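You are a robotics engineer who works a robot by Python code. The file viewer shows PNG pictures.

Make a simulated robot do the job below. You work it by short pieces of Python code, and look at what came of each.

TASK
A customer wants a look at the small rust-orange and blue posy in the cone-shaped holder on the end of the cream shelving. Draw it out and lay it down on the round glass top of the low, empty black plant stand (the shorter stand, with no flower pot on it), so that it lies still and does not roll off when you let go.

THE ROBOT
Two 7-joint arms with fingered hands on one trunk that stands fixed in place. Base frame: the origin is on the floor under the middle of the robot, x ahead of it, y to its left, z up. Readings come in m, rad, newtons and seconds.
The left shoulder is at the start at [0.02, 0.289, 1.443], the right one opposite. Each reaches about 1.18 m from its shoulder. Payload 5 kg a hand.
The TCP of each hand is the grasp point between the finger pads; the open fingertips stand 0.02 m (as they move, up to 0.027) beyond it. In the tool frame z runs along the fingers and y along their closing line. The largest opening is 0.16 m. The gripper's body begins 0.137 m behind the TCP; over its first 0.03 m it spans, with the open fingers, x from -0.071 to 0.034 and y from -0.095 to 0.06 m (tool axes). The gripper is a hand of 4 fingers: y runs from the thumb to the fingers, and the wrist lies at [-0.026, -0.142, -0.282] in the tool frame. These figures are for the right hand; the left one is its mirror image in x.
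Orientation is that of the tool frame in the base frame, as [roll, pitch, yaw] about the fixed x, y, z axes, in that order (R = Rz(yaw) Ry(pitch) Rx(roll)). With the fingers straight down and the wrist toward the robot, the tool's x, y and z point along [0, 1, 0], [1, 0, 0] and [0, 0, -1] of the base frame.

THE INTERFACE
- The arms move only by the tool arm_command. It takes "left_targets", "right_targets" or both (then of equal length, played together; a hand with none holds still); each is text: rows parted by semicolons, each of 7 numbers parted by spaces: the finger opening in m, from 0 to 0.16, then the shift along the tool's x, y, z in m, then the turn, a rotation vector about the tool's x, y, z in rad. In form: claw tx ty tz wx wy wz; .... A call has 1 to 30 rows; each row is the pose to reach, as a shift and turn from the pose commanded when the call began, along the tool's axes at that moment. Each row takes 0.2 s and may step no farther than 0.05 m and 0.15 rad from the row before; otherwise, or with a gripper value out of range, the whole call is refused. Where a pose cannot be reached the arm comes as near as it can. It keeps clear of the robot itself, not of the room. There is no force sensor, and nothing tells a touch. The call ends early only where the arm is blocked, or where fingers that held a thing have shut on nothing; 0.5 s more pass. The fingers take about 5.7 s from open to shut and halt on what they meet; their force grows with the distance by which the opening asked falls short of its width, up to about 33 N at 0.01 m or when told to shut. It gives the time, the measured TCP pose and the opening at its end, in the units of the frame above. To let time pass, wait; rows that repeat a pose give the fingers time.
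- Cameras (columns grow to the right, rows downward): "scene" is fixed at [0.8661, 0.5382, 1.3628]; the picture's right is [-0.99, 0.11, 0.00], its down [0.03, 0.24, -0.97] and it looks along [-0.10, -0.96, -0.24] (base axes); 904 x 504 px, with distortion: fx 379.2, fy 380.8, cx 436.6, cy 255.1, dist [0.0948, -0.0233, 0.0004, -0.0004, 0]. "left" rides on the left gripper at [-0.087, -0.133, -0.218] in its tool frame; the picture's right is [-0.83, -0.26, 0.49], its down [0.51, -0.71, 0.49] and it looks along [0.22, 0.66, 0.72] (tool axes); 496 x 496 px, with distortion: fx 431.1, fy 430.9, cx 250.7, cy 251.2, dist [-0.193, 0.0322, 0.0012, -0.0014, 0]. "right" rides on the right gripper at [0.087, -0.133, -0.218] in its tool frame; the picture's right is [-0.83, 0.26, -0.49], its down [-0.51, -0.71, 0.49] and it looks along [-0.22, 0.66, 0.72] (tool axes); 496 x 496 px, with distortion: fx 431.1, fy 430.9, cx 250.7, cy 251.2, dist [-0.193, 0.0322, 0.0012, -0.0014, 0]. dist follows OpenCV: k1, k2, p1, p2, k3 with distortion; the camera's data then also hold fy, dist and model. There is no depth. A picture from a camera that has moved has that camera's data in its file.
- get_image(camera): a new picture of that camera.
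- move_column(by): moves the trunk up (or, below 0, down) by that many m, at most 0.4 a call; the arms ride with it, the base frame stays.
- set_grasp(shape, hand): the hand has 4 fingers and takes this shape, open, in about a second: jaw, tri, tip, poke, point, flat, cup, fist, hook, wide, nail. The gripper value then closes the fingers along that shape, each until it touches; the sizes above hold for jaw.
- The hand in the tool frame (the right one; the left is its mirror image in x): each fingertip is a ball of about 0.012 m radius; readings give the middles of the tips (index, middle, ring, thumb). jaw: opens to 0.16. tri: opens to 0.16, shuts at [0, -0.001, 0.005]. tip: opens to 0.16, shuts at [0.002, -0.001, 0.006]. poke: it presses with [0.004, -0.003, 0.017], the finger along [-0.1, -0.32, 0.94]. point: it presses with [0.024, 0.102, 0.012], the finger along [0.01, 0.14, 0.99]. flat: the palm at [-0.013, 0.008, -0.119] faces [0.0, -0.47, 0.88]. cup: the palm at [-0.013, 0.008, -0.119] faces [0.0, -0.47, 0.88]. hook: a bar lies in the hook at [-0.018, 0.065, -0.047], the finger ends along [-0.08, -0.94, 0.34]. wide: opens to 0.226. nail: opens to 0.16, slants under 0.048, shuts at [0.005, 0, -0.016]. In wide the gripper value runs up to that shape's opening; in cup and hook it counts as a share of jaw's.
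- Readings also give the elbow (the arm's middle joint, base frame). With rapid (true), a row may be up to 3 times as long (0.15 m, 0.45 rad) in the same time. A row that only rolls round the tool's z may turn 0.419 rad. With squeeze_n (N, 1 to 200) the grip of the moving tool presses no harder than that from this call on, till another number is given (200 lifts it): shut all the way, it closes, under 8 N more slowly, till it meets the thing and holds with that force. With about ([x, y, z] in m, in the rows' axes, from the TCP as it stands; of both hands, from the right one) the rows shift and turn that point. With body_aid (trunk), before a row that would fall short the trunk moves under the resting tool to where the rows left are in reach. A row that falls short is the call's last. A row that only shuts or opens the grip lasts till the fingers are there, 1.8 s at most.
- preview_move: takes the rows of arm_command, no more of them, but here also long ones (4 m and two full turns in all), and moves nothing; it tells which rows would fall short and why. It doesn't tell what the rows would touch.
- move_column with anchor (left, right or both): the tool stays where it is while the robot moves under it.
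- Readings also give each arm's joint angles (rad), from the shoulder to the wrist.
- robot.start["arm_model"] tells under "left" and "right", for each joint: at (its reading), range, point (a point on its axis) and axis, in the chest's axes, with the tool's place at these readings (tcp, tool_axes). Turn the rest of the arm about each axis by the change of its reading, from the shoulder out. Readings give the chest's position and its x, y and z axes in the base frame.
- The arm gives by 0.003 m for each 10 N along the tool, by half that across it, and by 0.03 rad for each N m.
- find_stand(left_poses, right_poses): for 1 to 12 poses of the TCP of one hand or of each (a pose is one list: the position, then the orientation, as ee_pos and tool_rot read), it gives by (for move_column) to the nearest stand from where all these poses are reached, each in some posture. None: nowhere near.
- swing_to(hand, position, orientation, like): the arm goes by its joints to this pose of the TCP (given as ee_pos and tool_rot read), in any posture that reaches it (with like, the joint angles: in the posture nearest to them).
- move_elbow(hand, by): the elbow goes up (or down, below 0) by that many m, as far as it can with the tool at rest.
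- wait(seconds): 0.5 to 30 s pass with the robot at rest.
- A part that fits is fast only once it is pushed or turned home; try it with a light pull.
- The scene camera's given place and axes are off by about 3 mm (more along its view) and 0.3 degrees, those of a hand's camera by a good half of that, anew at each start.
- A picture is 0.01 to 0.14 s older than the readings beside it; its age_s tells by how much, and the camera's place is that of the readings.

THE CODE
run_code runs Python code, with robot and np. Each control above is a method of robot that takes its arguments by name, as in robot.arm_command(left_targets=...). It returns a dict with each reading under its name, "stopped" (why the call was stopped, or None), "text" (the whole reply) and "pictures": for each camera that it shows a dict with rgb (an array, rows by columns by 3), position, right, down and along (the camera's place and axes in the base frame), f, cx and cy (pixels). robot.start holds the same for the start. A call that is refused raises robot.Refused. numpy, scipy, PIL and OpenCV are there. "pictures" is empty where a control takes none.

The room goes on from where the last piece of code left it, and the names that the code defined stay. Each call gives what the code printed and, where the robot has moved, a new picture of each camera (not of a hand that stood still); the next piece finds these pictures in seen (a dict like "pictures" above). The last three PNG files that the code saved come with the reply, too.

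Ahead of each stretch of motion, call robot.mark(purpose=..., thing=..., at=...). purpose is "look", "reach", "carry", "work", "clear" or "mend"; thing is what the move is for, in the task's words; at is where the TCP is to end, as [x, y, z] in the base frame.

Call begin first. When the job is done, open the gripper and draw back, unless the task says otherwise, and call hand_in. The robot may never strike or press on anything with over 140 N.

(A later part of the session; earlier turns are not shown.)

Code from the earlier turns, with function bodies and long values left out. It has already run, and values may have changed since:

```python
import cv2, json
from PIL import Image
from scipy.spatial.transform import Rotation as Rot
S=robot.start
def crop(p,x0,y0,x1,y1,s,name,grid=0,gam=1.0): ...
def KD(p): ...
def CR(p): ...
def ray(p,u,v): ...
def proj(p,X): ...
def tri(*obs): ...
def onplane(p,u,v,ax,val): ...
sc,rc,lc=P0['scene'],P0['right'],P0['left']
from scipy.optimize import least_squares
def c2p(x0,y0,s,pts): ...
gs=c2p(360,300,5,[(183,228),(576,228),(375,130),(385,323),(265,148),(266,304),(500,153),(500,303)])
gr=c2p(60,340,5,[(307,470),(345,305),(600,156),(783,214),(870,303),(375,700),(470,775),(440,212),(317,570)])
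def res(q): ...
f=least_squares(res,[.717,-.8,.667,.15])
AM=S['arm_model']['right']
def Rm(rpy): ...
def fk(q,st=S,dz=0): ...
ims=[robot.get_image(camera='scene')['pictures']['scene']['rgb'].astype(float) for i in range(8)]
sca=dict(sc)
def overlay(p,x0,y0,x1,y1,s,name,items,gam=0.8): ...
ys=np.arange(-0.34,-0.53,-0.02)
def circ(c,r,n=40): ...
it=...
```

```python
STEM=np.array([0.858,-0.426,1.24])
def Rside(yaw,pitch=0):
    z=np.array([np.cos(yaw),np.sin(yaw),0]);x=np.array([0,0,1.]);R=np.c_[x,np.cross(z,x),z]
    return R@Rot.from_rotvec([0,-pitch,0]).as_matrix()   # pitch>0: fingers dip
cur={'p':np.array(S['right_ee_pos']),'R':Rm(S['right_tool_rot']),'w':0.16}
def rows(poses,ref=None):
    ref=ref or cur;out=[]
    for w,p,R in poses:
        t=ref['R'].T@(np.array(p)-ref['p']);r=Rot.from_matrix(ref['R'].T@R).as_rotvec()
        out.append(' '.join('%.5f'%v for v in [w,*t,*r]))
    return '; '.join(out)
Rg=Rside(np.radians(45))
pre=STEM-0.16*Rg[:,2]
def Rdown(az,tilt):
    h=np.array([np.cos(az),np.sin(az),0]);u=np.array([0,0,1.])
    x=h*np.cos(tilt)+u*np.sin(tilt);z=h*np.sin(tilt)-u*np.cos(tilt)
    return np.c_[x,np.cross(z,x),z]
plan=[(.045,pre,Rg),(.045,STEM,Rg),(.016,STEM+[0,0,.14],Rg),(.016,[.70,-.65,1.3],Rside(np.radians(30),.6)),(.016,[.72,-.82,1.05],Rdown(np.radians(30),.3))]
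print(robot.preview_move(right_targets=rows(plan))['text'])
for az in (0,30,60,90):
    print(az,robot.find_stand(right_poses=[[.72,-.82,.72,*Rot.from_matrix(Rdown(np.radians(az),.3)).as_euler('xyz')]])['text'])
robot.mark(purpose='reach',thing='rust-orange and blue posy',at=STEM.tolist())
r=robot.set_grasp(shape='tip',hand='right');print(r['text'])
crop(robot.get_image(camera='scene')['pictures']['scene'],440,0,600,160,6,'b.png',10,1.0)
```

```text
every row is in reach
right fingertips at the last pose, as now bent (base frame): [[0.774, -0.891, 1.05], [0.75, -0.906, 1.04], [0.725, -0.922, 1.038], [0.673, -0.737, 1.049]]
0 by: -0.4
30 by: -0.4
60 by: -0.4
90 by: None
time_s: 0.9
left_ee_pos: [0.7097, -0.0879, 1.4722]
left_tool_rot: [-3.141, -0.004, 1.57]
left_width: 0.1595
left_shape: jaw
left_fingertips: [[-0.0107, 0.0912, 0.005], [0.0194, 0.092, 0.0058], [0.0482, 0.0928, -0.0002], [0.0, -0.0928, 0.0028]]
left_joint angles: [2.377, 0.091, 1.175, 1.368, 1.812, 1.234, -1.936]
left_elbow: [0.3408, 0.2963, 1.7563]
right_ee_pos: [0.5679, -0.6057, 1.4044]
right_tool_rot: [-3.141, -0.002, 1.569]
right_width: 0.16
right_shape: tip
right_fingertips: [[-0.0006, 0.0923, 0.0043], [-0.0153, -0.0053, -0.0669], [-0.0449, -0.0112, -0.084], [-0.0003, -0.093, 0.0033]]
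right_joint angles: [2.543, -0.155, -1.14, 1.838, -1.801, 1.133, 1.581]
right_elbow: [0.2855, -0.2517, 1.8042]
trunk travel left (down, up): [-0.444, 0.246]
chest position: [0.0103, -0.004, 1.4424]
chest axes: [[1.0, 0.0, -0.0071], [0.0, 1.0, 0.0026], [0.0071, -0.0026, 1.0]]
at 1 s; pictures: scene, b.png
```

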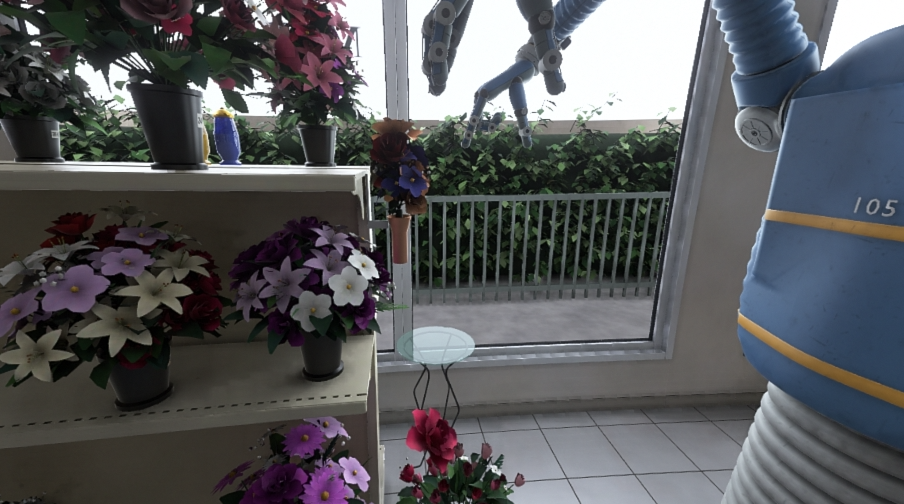

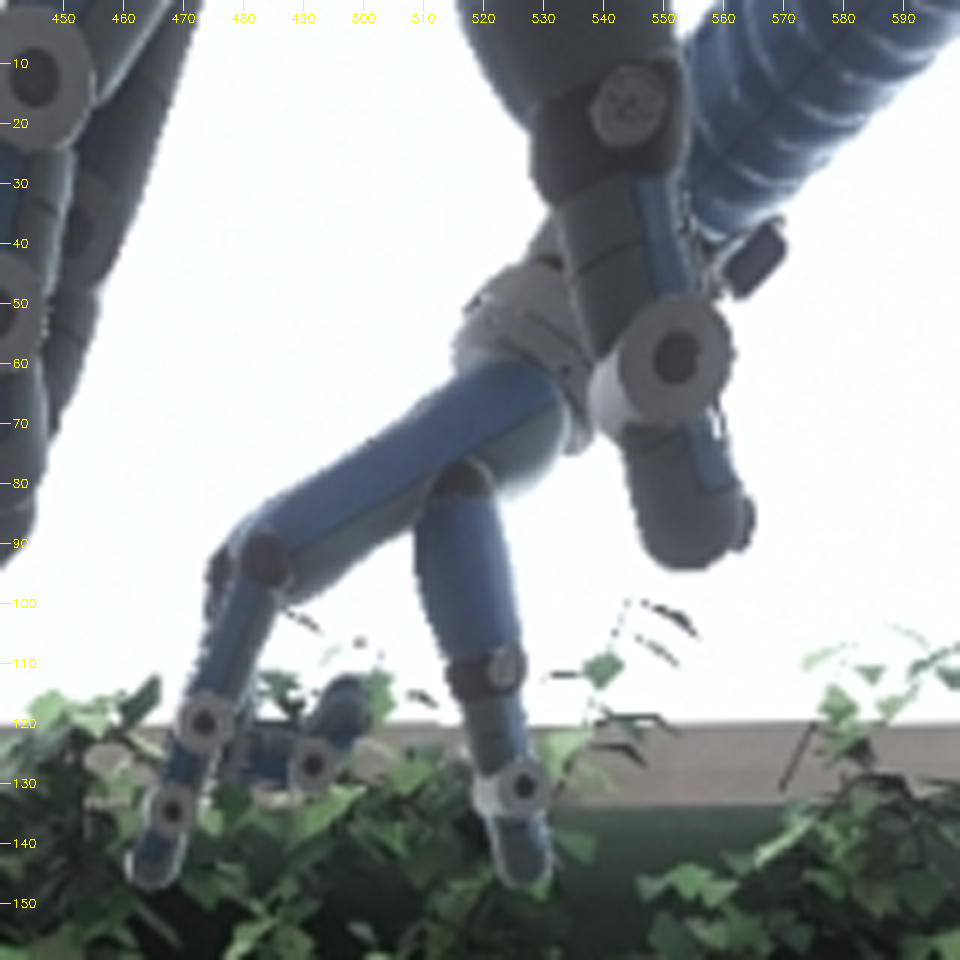

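```python
from scipy.spatial.transform import Slerp
def ease(n,a=0.25):
    t=np.linspace(0,1,2001);v=np.minimum(1,np.minimum(t,1-t)/a);s=np.cumsum(v);s/=s[-1]
    return np.interp(np.arange(1,n+1)/n,t,s)
def line(p,R,w,n,ref=None,wfast=True):
    ref=ref or cur
    sl=Slerp([0,1],Rot.from_matrix([ref['R'],R]))
    return [(w if wfast else ref['w']+(w-ref['w'])*s,ref['p']+(np.array(p)-ref['p'])*s,sl(min(s,1)).as_matrix()) for s in ease(n)]
def show(r):
    for k in ['stopped','time_s','right_ee_pos','right_tool_rot','right_width','right_fingertips','right_joint angles','right_elbow','left_ee_pos','chest position','trunk travel left (down, up)']: print(k,r.get(k))
def go(poses,**kw):
    global last
    last=r=robot.arm_command(right_targets=rows(poses),**kw)
    w,p,R=poses[-1]
    if r['stopped'] is None: cur.update(p=np.array(p,float),R=R,w=w)
    else: cur.update(p=np.array(r['right_ee_pos']),R=Rm(r['right_tool_rot']),w=w); print(r['text'])
    show(r); print('err',np.array(r['right_ee_pos'])-p,Rot.from_matrix(R.T@Rm(r['right_tool_rot'])).as_rotvec())
    return r
pl=line(pre,Rg,.045,20)
print(robot.preview_move(right_targets=rows(pl))['text'])
robot.mark(purpose='reach',thing='rust-orange and blue posy',at=pre.tolist())
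r=go(pl); print(r['text'][:300])
```

```text
every row is in reach
right fingertips at the last pose, as now bent (base frame): [[0.811, -0.599, 1.241], [0.693, -0.581, 1.225], [0.676, -0.589, 1.196], [0.68, -0.469, 1.241]]
stopped None
time_s 6.4
right_ee_pos [0.7421, -0.5368, 1.2409]
right_tool_rot [-2.943, -1.565, 0.591]
right_width 0.0437
right_fingertips [[0.0013, 0.0348, 0.0059], [-0.0162, -0.0056, -0.0744], [-0.045, -0.0116, -0.0868], [0.0002, -0.0362, 0.0047]]
right_joint angles [2.194, 0.667, -0.323, 1.827, -0.89, 1.367, 1.682]
right_elbow [0.3198, -0.5729, 1.6177]
left_ee_pos [0.7097, -0.088, 1.4722]
chest position [0.0104, -0.0054, 1.4425]
trunk travel left (down, up) [-0.444, 0.246]
err [-0.0028  0.0023  0.0009] [ 0.0042 -0.0057  0.0011]
time_s: 6.4
left_ee_pos: [0.7097, -0.088, 1.4722]
left_tool_rot: [-3.141, -0.004, 1.57]
left_width: 0.1595
left_shape: jaw
left_fingertips: [[-0.0107, 0.0912, 0.005], [0.0194, 0.092, 0.0058], [0.0482, 0.0928, -0.0002], [0.0, -0.0928, 0.0028]]
left_joint angles: [2.379, 0.096, 1.175, 1.374, 1.812, 1.
at 6 s; pictures: scene, right
```

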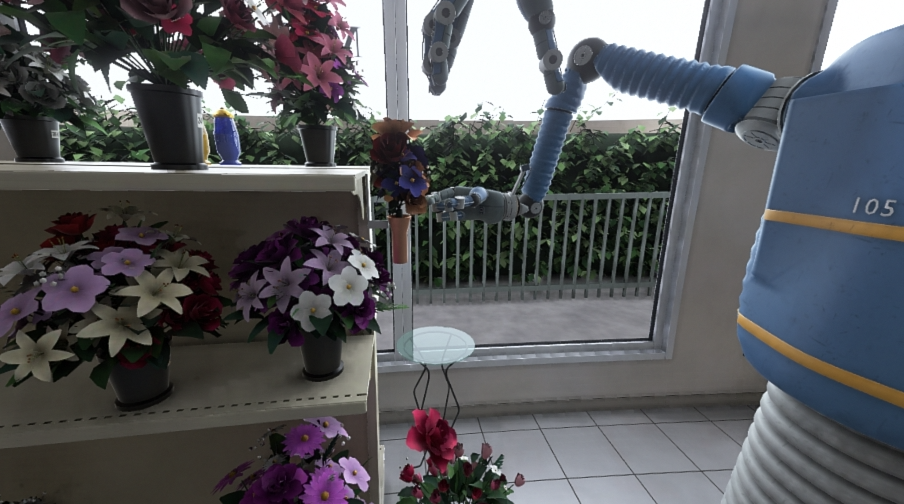

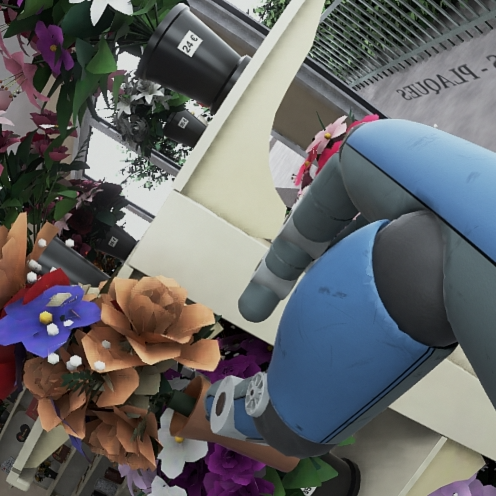

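```python
def avg(cam,n=4):
    ps=[robot.get_image(camera=cam)['pictures'][cam] for i in range(n)]
    p=dict(ps[-1]);p['rgb']=np.mean([q['rgb'].astype(float) for q in ps],0);return p
def upright(p,at,f=1800,W=1000,H=1000,up=(0,0,1)):
    a=np.array(at)-p['position'];a/=np.linalg.norm(a);rt=np.cross(a,up);rt/=np.linalg.norm(rt);dn=np.cross(a,rt)
    v=dict(position=p['position'],right=rt,down=dn,along=a,f=f,fy=f,cx=W/2,cy=H/2,dist=np.zeros(5))
    K,D=KD(p);mx,my=cv2.initUndistortRectifyMap(K,D,CR(v)@CR(p).T,KD(v)[0],(W,H),cv2.CV_32FC1)
    v['rgb']=np.clip(cv2.remap(p['rgb'].astype(np.float32),mx,my,cv2.INTER_CUBIC),0,255);return v
r1=avg('right');s1=avg('scene')
v1=upright(r1,[.858,-.426,1.27],f=1100)
crop(v1,0,0,1000,1000,1,'a.png',50,0.6)
v1b=upright(r1,[.858,-.426,1.235],f=3000)
crop(v1b,0,0,1000,1000,1,'b.png',50,0.55)
mod=lambda c:[(circ([c[0],c[1],1.224],.031),(255,255,255),None),(circ([c[0],c[1],1.104],.0185),(255,255,255),None),(circ([c[0],c[1],1.243],.008),(255,255,255),None)]
overlay(v1b,0,0,1000,1000,1,'c.png',mod(STEM),0.55)
```

```text
at 6 s; pictures: a.png, b.png, c.png
```

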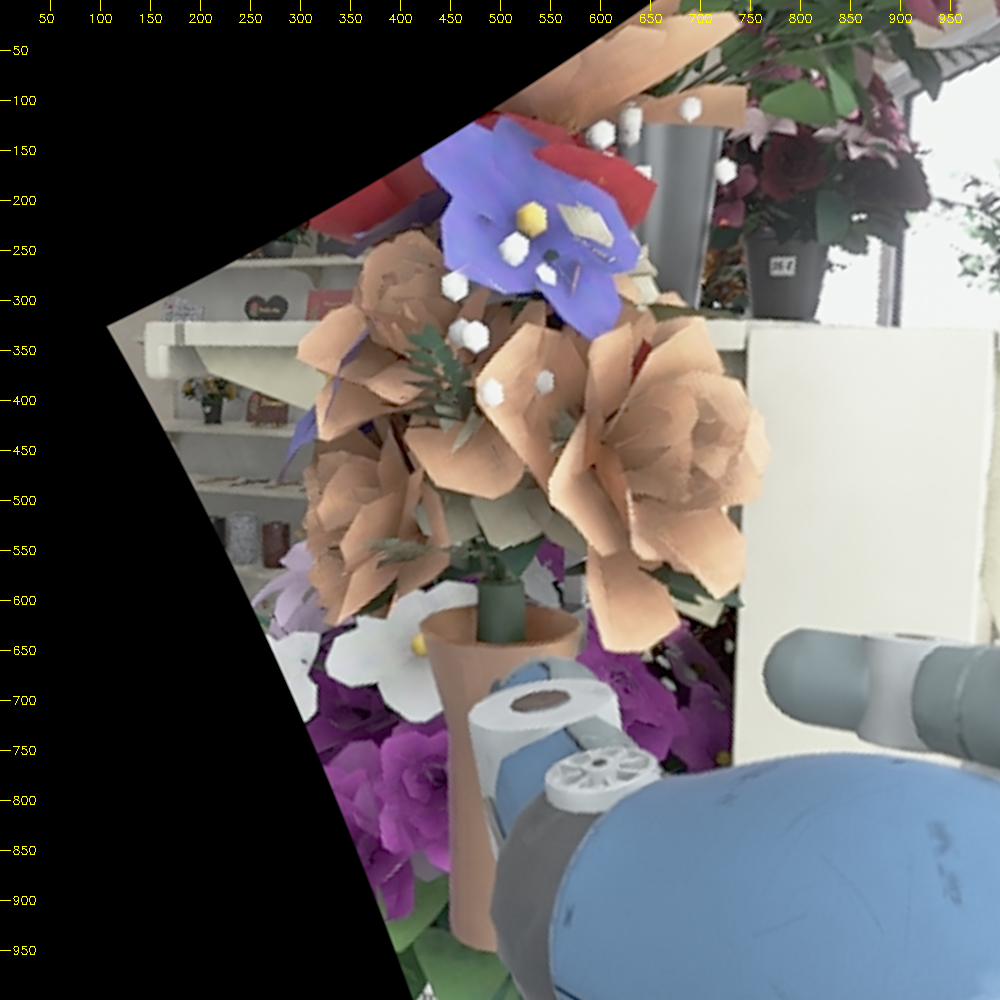

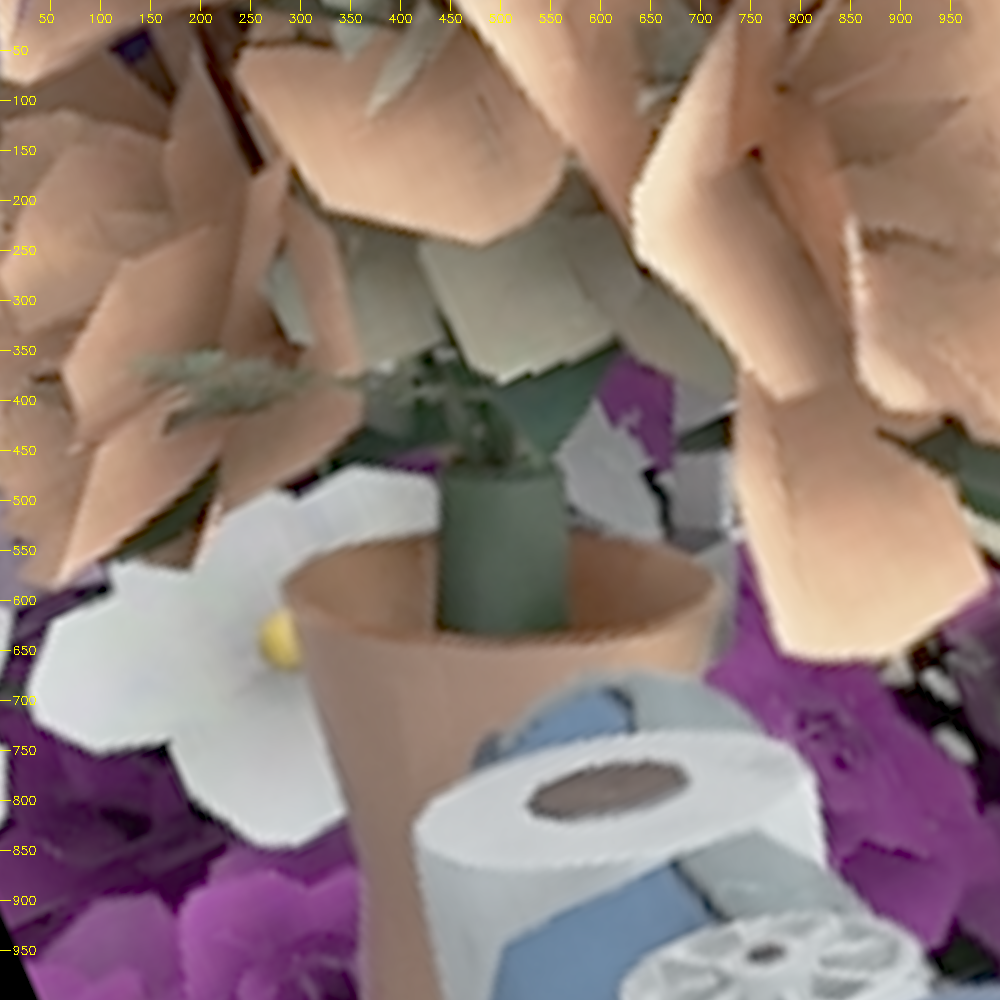

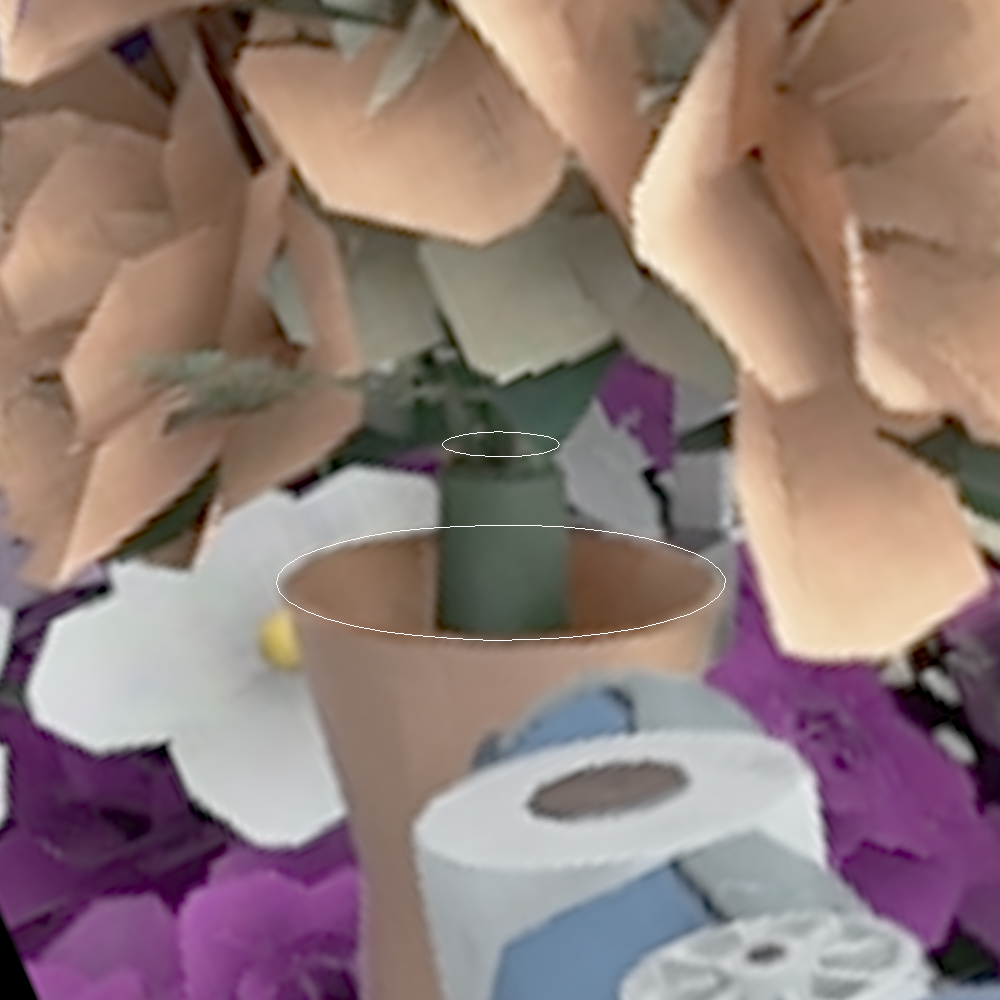

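```python
v0=upright(rc,[.85,-.43,1.28],f=2000)
crop(v0,0,0,1000,1000,1,'a.png',50,0.7)
vs=upright(s1,[.85,-.43,1.28],f=4000)
pts={'A':(785,655),'B':(880,660),'C':(987,585),'D':(737,375),'E':(55,585),'F':(200,565),'G':(360,420),'H':(165,430),'I':(135,365),'J':(495,380),'K':(483,243),'L':(632,200),'S':(503,465)}
def epi(p,uv,d0,d1,n=7):
    o,d=ray(p,*uv);return np.array([o+d*t for t in np.linspace(d0,d1,n)])
cols=[(255,255,0),(0,255,255),(0,255,0),(255,0,0),(255,255,255),(0,0,255)]
it=[(epi(v1b,uv,.32,.44),cols[i%6],[k+'%d'%(32+2*j) for j in range(7)]) for i,(k,uv) in enumerate(pts.items())]
overlay(v0,0,0,1000,1000,1,'b.png',it,0.7)
overlay(vs,0,0,1000,1000,1,'c.png',it,0.55)
```

```text
at 6 s; pictures: a.png, b.png, c.png
```

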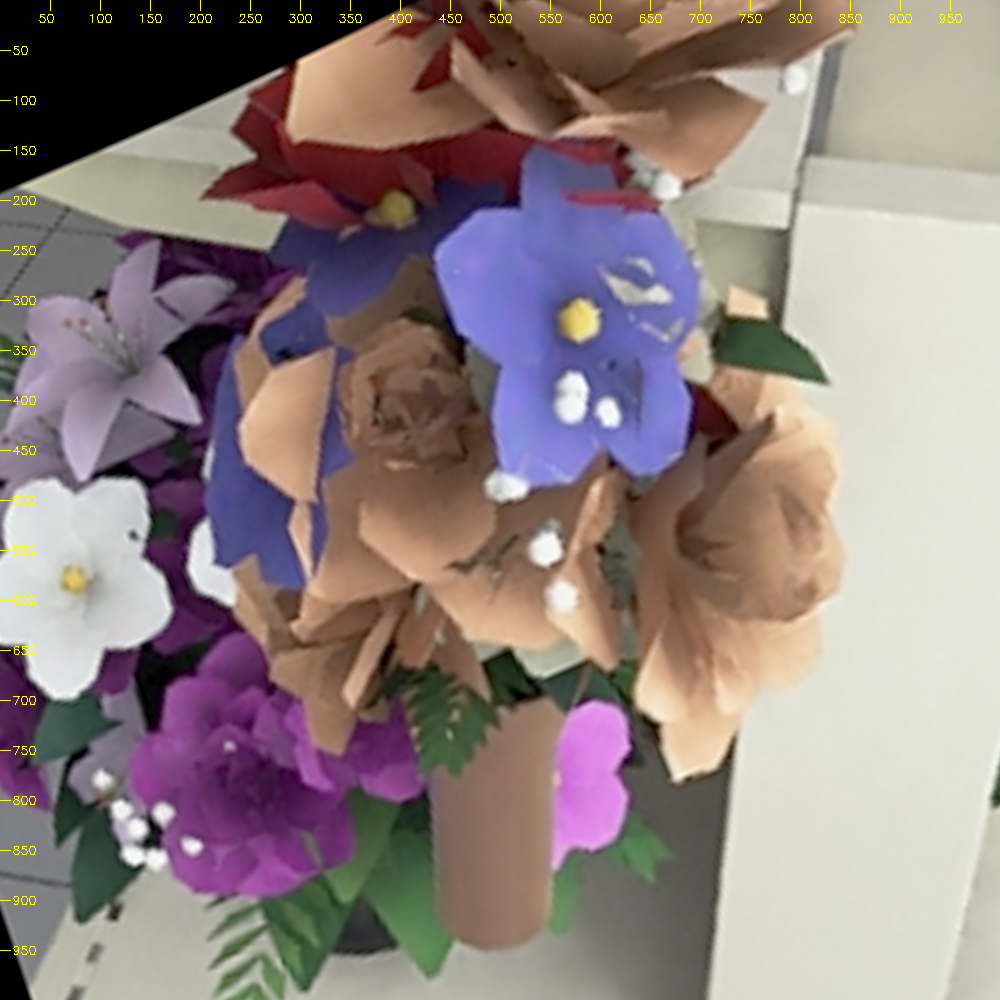

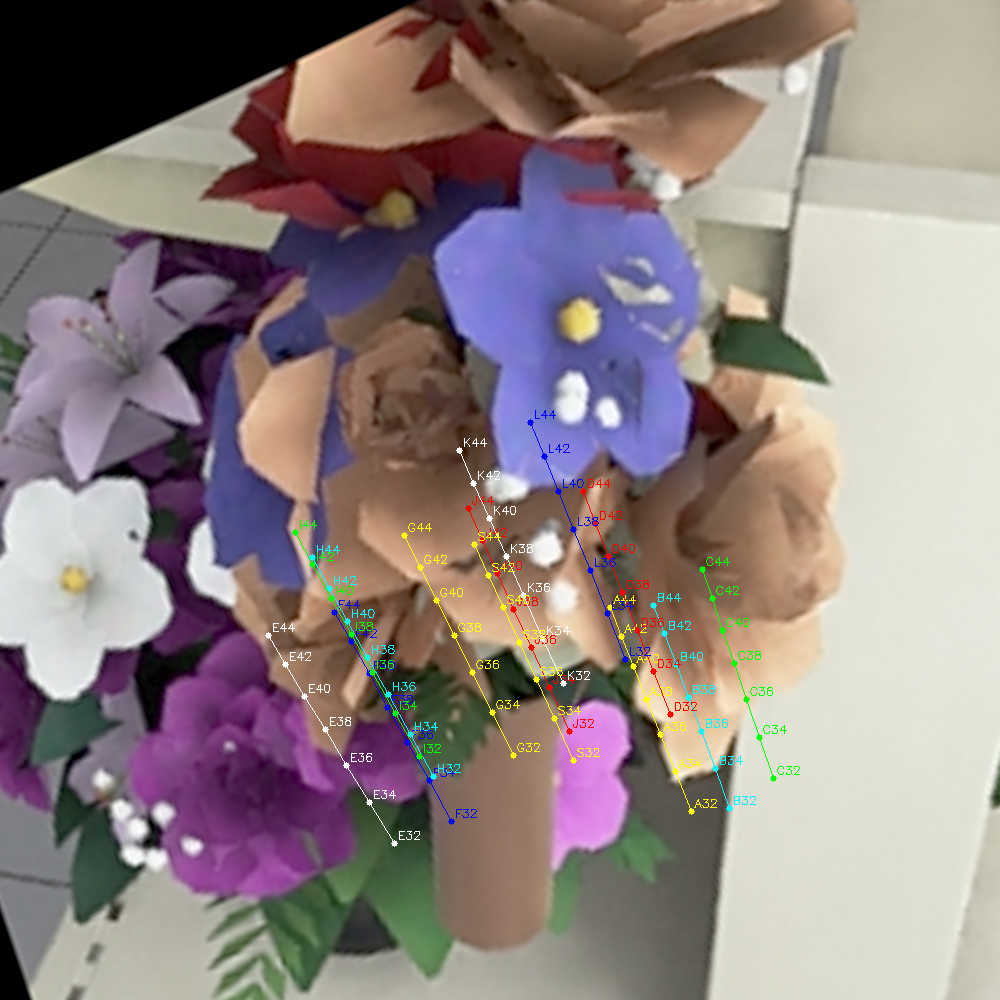

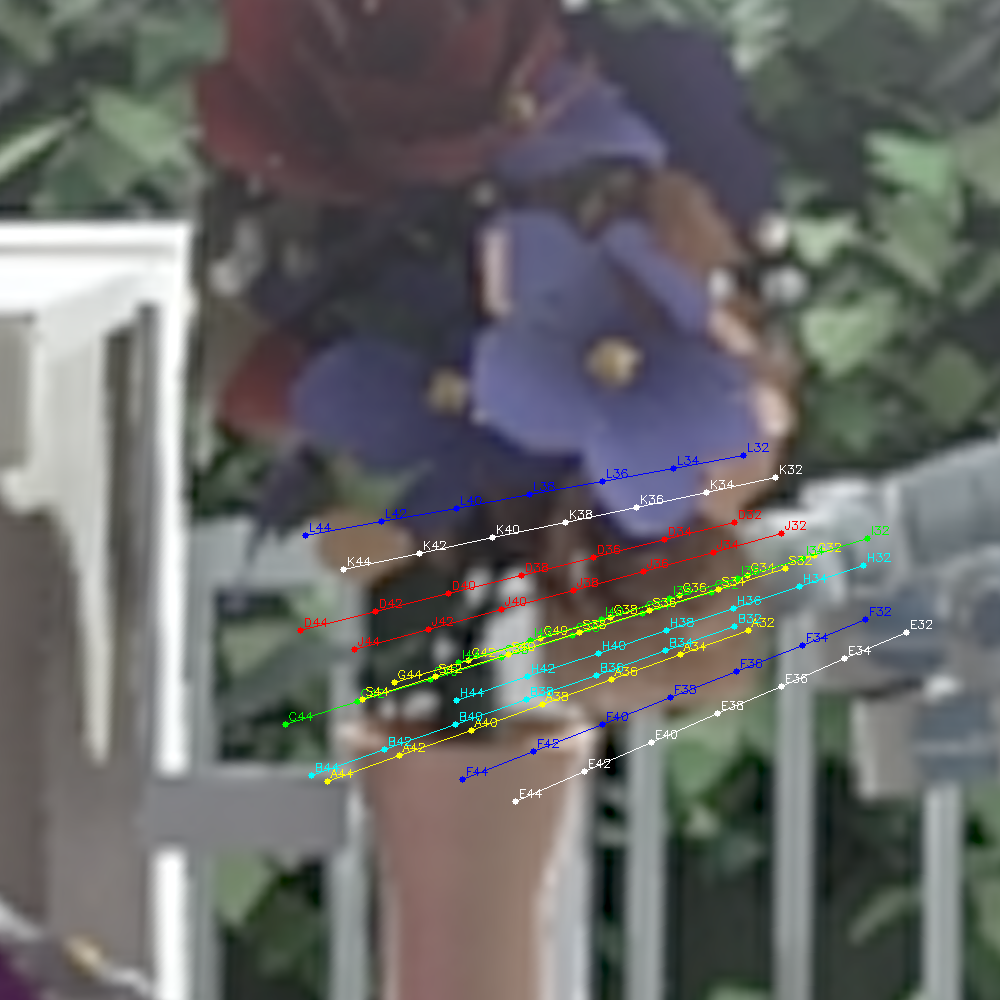

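```python
dep=dict(A=.337,B=.34,C=.365,D=.337,E=.367,F=.385,G=.35,H=.325,I=.35,J=.345,K=.335,L=.312,S=.412)
PT={}
for k,uv in pts.items():
    o,d=ray(v1b,*uv);PT[k]=o+d*dep[k];rel=PT[k]-STEM
    print(k,PT[k],'rel',rel,'r %.3f az %.0f'%(np.hypot(*rel[:2]),np.degrees(np.arctan2(rel[1],rel[0]))%360))
print('stem top',tri((v1b,503,465),(s1,398.6,208.8)))
print('rim',tri((v1b,503,588),(s1,398.6,215.8)))
print('blue heart',tri((v1,531,217),(v0,578,320)))
print('bud',tri((v1,492,393),(v0,562,597)),tri((v1,690,109),(v0,794,78)))
print('rose R',tri((v1,720,440),(v0,770,560)))
# finger tips as seen in the scene camera, to check its offset
Rt=Rm(last['right_tool_rot']);Pt=np.array(last['right_ee_pos'])
tips=np.array(last['right_fingertips'])@Rt.T+Pt
def ball(c,p,r=.012):
    a=c-p['position'];a/=np.linalg.norm(a);u=np.cross(a,[0,0,1.]);u/=np.linalg.norm(u);v=np.cross(a,u)
    return np.array([c+r*(u*np.cos(t)+v*np.sin(t)) for t in np.linspace(0,2*np.pi,30)])
overlay(s1,380,170,540,250,8,'a.png',[(ball(t,s1),(255,255,0),None) for t in tips],0.7)
overlay(v1,300,400,1000,1000,2,'b.png',[(ball(t,v1),(255,255,0),None) for t in tips],0.7)
```

```text
A [ 0.7999 -0.4885  1.236 ] rel [-0.0581 -0.0625 -0.004 ] r 0.085 az 227
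B [ 0.8059 -0.4976  1.2349] rel [-0.0521 -0.0716 -0.0051] r 0.089 az 234
C [ 0.8348 -0.5015  1.2371] rel [-0.0232 -0.0755 -0.0029] r 0.079 az 253
D [ 0.8047 -0.4804  1.2663] rel [-0.0533 -0.0544  0.0263] r 0.076 az 226
E [ 0.7894 -0.3988  1.2364] rel [-0.0686  0.0272 -0.0036] r 0.074 az 158
F [ 0.8141 -0.4043  1.2337] rel [-0.0439  0.0217 -0.0063] r 0.049 az 154
G [ 0.7977 -0.4363  1.2586] rel [-0.0603 -0.0103  0.0186] r 0.061 az 190
H [ 0.7655 -0.4297  1.263 ] rel [-0.0925 -0.0037  0.023 ] r 0.093 az 182
I [ 0.7858 -0.4133  1.2652] rel [-0.0722  0.0127  0.0252] r 0.073 az 170
J [ 0.8011 -0.4521  1.264 ] rel [-0.0569 -0.0261  0.024 ] r 0.063 az 205
K [ 0.794  -0.454   1.2809] rel [-0.064  -0.028   0.0409] r 0.070 az 204
L [ 0.7803 -0.4776  1.2887] rel [-0.0777 -0.0516  0.0487] r 0.093 az 214
S [ 0.8589 -0.4261  1.2398] rel [ 0.0009 -0.0001 -0.0002] r 0.001 az 356
stem top (array([ 0.8576, -0.4269,  1.2411]), [np.float64(0.0009504548012499166), np.float64(0.0009504548012496539)])
rim (array([ 0.858 , -0.4267,  1.2235]), [np.float64(0.0009040901588051898), np.float64(0.0009040901588048394)])
blue heart (array([ 0.8152, -0.4563,  1.3662]), [np.float64(0.00040749922328535876), np.float64(0.0004074992232853316)])
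bud (array([ 0.778 , -0.4606,  1.3137]), [np.float64(0.0004168439699878219), np.float64(0.00041684396998763743)]) (array([ 0.8662, -0.4945,  1.4051]), [np.float64(0.002641239759951144), np.float64(0.0026412397599511017)])
rose R (array([ 0.8233, -0.5105,  1.2973]), [np.float64(0.005332824008925194), np.float64(0.005332824008925296)])
at 6 s; pictures: a.png, b.png
```

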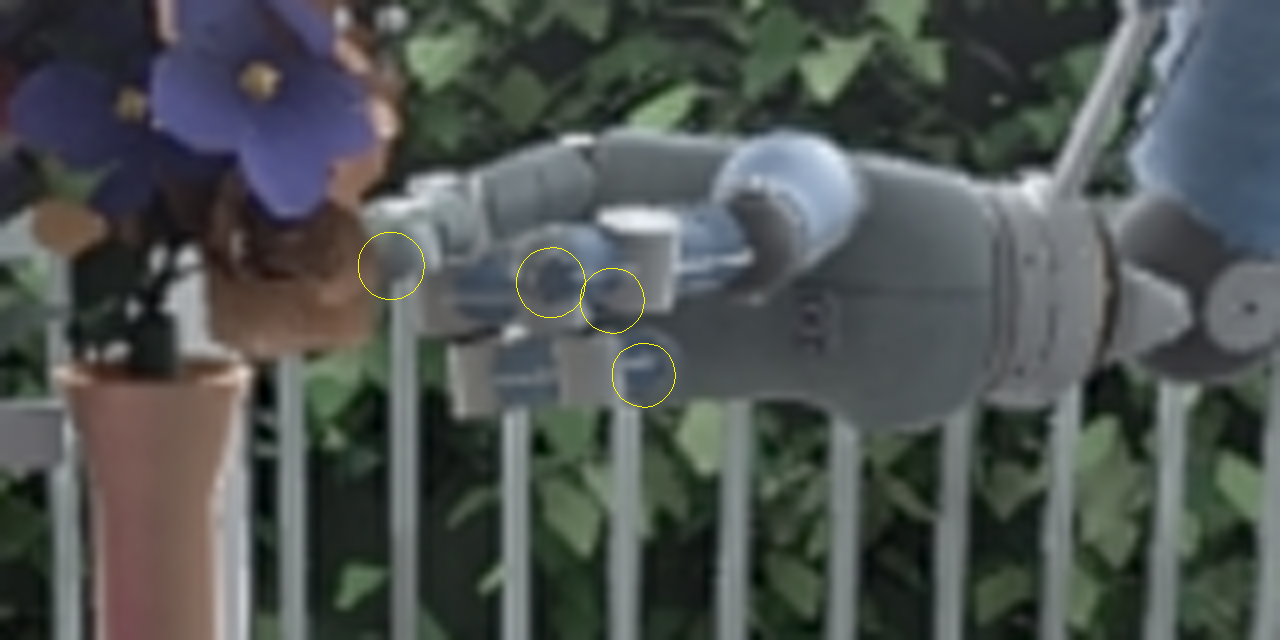

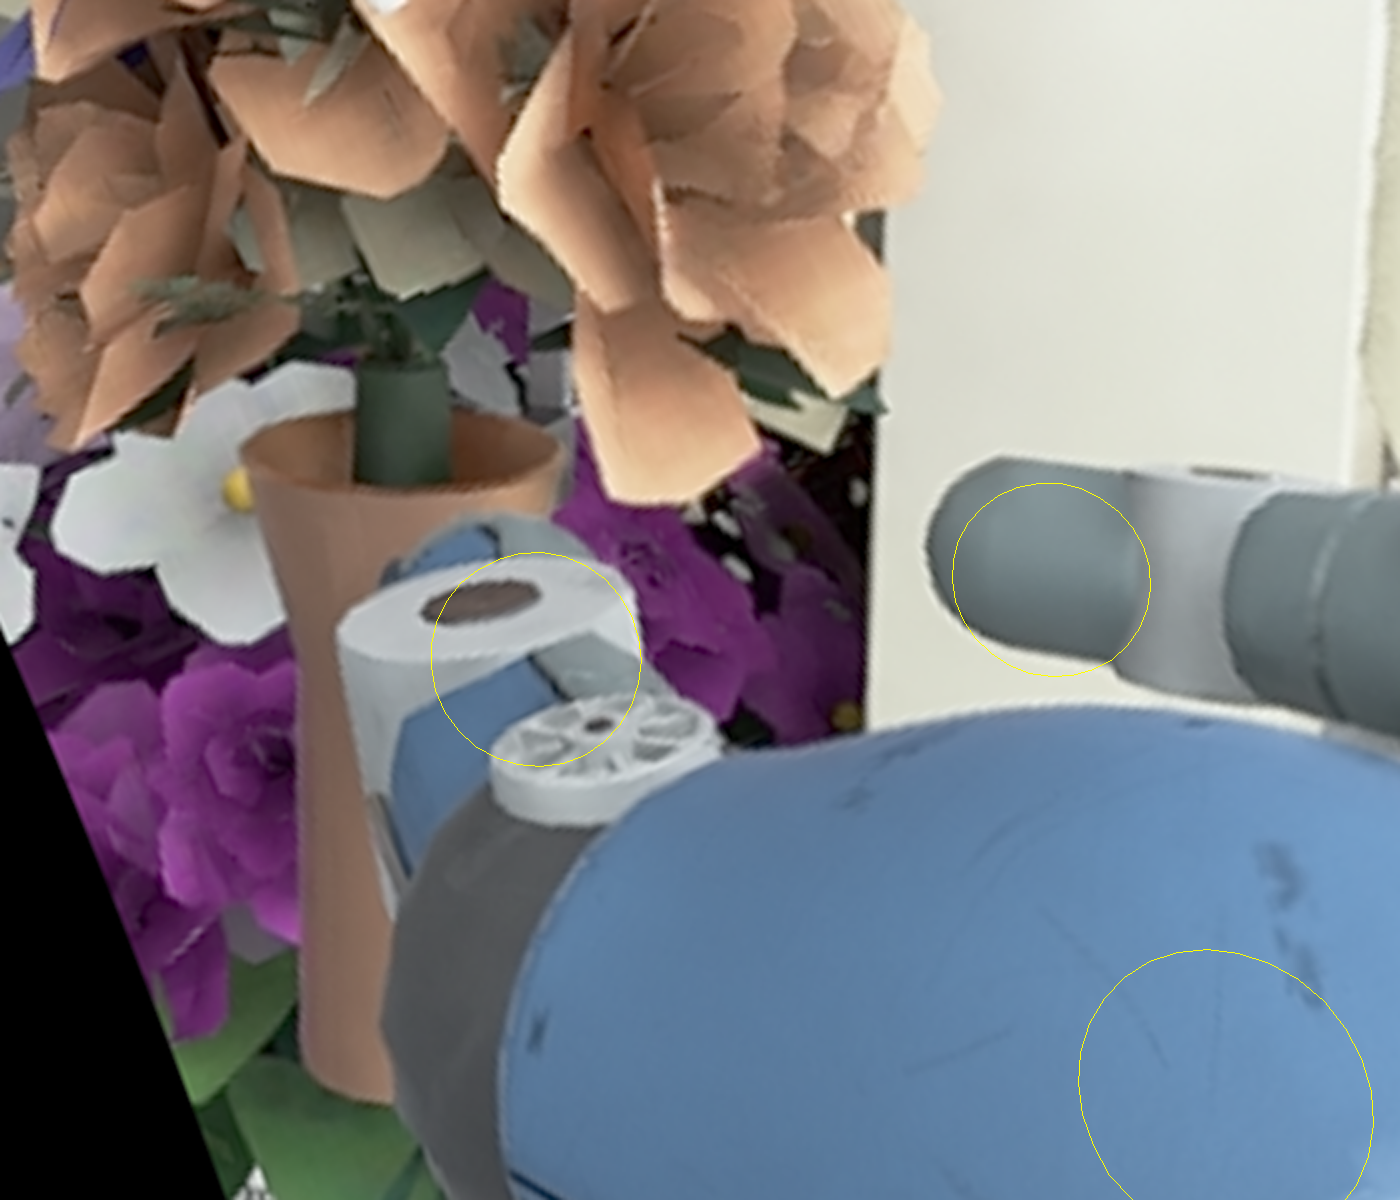

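```python
def anchor(r): cur.update(p=np.array(r['right_ee_pos']),R=Rm(r['right_tool_rot']))
anchor(last)
STEM=np.array([0.858,-0.4267,1.236])
R2=Rside(np.radians(15));p2=STEM-0.075*R2[:,2]
def bez(P,s):
    P=[np.array(p,float) for p in P]
    while len(P)>1: P=[a+(b-a)*s for a,b in zip(P[:-1],P[1:])]
    return P[0]
sl=Slerp([0,1],Rot.from_matrix([cur['R'],R2]))
pl=[(.038,bez([cur['p'],STEM-0.13*R2[:,2],p2],s),sl(1-(1-min(s,1))**1.6).as_matrix()) for s in ease(11,.35)]
print(robot.preview_move(right_targets=rows(pl+[(.038,STEM,R2),(.018,STEM+[0,0,.15],R2)]))['text'])
robot.mark(purpose='reach',thing='rust-orange and blue posy',at=STEM.tolist())
r=go(pl)
def look(at=[.858,-.4267,1.25]):
    global rr,ss,vv
    rr=avg('right');ss=avg('scene')
    Rt=Rm(last['right_tool_rot']);Pt=np.array(last['right_ee_pos']);tips=np.array(last['right_fingertips'])@Rt.T+Pt
    vv=upright(rr,at,f=1400)
    m=[(circ([.858,-.4267,1.2235],.031),(255,255,255),None),(circ([.858,-.4267,1.241],.009),(255,255,255),None),(np.array([[0.8152,-0.4563,1.3662]]),(255,0,0),['blue']),(np.array([PT['A']]),(255,0,0),['A']),(np.array([[0.778,-0.4606,1.3137]]),(255,0,0),['bud'])]
    overlay(vv,0,0,1000,1000,1,'a.png',m+[(ball(tips[i],vv),(255,255,0),None) for i in (0,3)],0.6)
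    a=np.hstack([s1['rgb'][105:275,355:465],ss['rgb'][105:275,355:465]])
    crop({'rgb':a},0,0,220,170,6,'b.png',0,0.6)
look()
```

```text
every row is in reach
right fingertips at the last pose, as now bent (base frame): [[0.874, -0.46, 1.388], [0.786, -0.441, 1.37], [0.773, -0.439, 1.341], [0.855, -0.392, 1.387]]
stopped None
time_s 9.2
right_ee_pos [0.7871, -0.4466, 1.2359]
right_tool_rot [-1.621, -1.564, -1.263]
right_width 0.0381
right_fingertips [[0.0013, 0.0317, 0.0063], [-0.015, -0.0058, -0.0737], [-0.0452, -0.011, -0.0861], [0.0003, -0.033, 0.0051]]
right_joint angles [2.07, 0.508, 0.147, 2.039, 0.0, 1.581, 1.21]
right_elbow [0.381, -0.5008, 1.5991]
left_ee_pos [0.7098, -0.0883, 1.4722]
chest position [0.0104, -0.0054, 1.4422]
trunk travel left (down, up) [-0.444, 0.246]
err [ 0.0015 -0.0005 -0.0001] [-0.0042 -0.0003  0.0068]
at 9 s; pictures: scene, right, a.png, b.png
```

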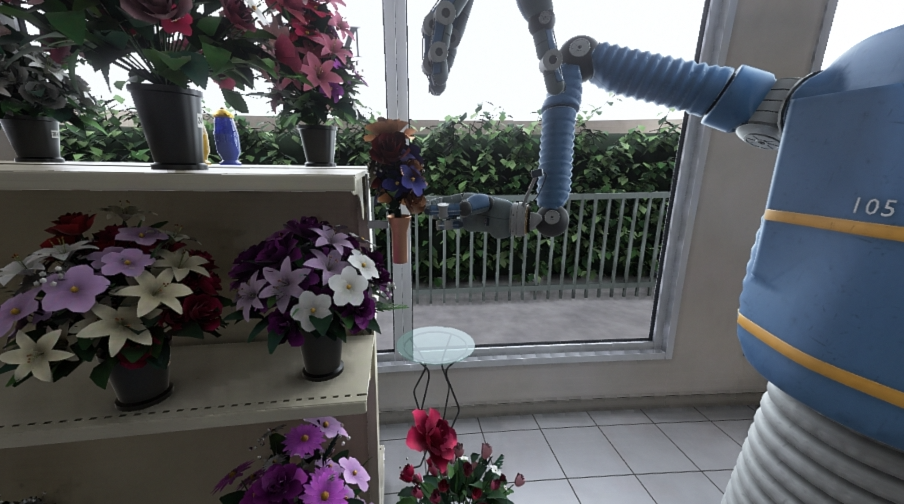

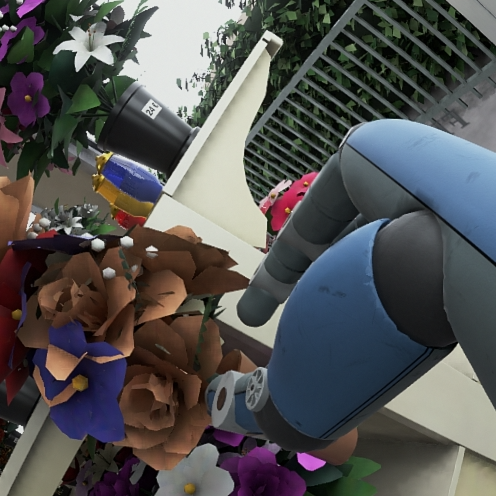

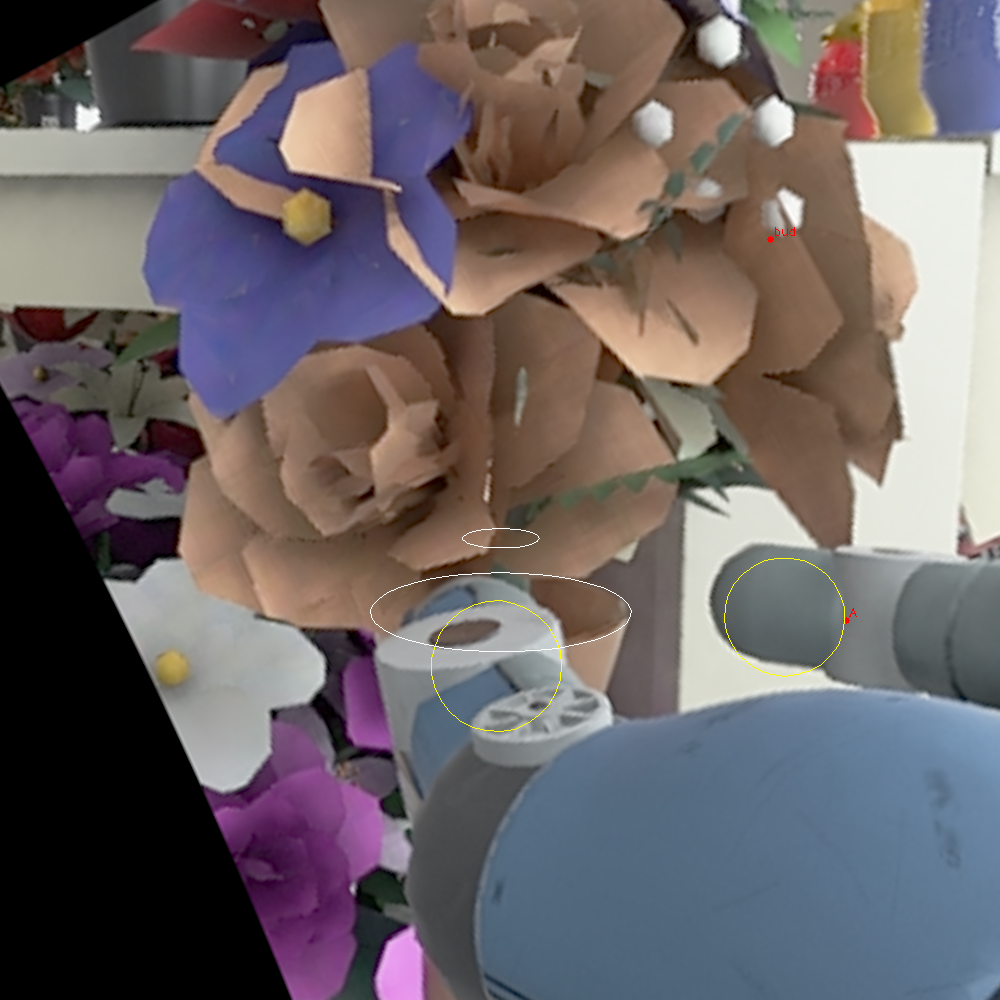

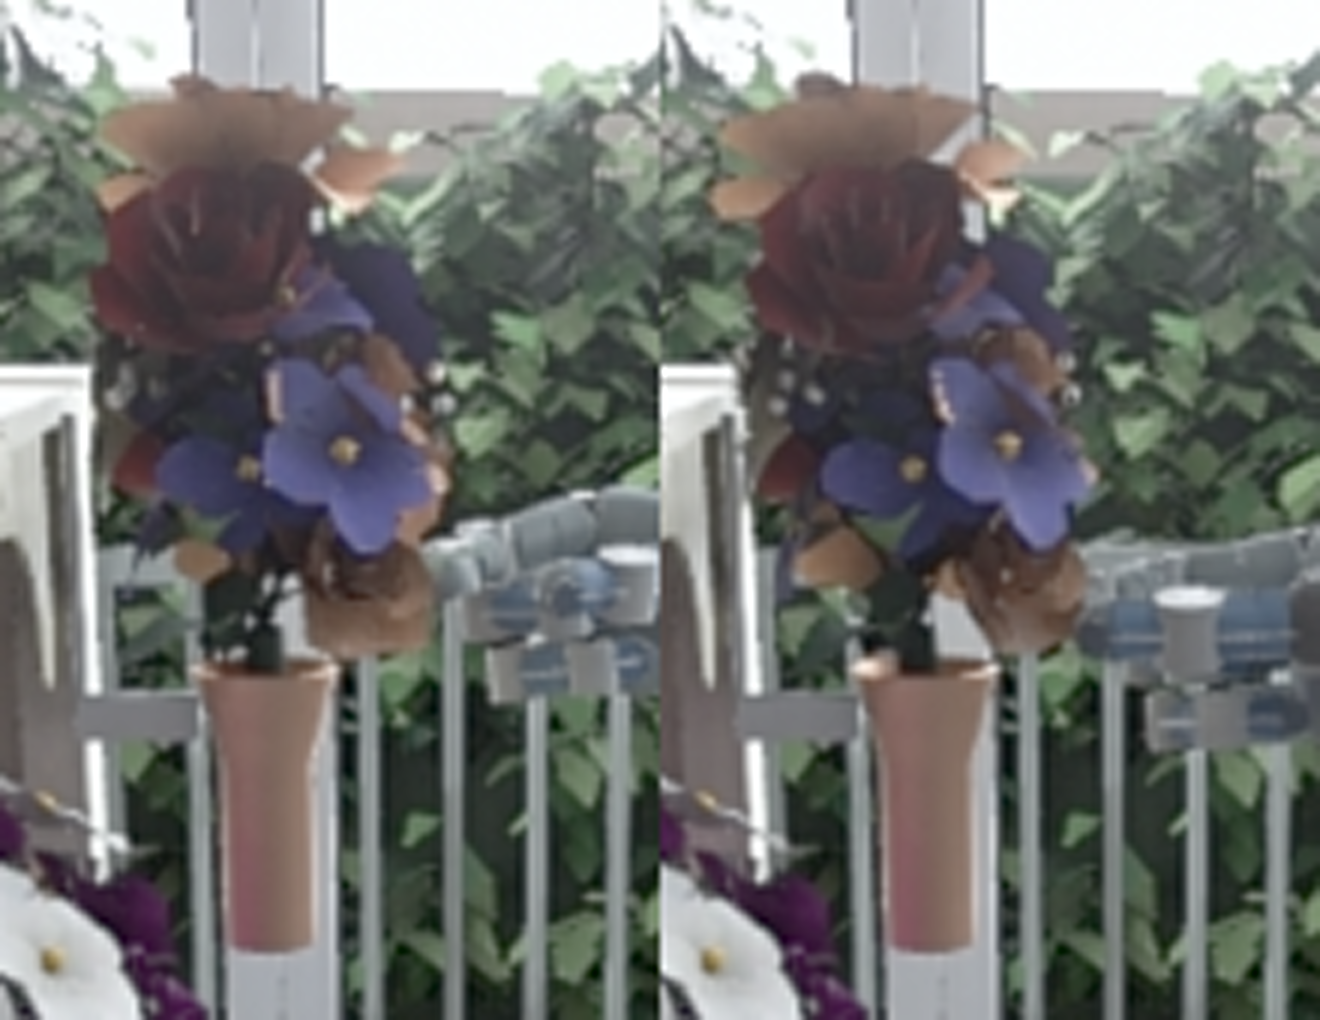

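```python
r2,s2=rr,ss
v2=upright(r2,[.84,-.43,1.31],f=1100)
crop(v2,0,0,1000,1000,1,'a.png',50,0.6)
crop(s1,360,110,440,230,10,'b.png',5,0.5)
crop(s2,360,110,440,230,10,'c.png',5,0.5)
```

```text
at 9 s; pictures: a.png, b.png, c.png
```

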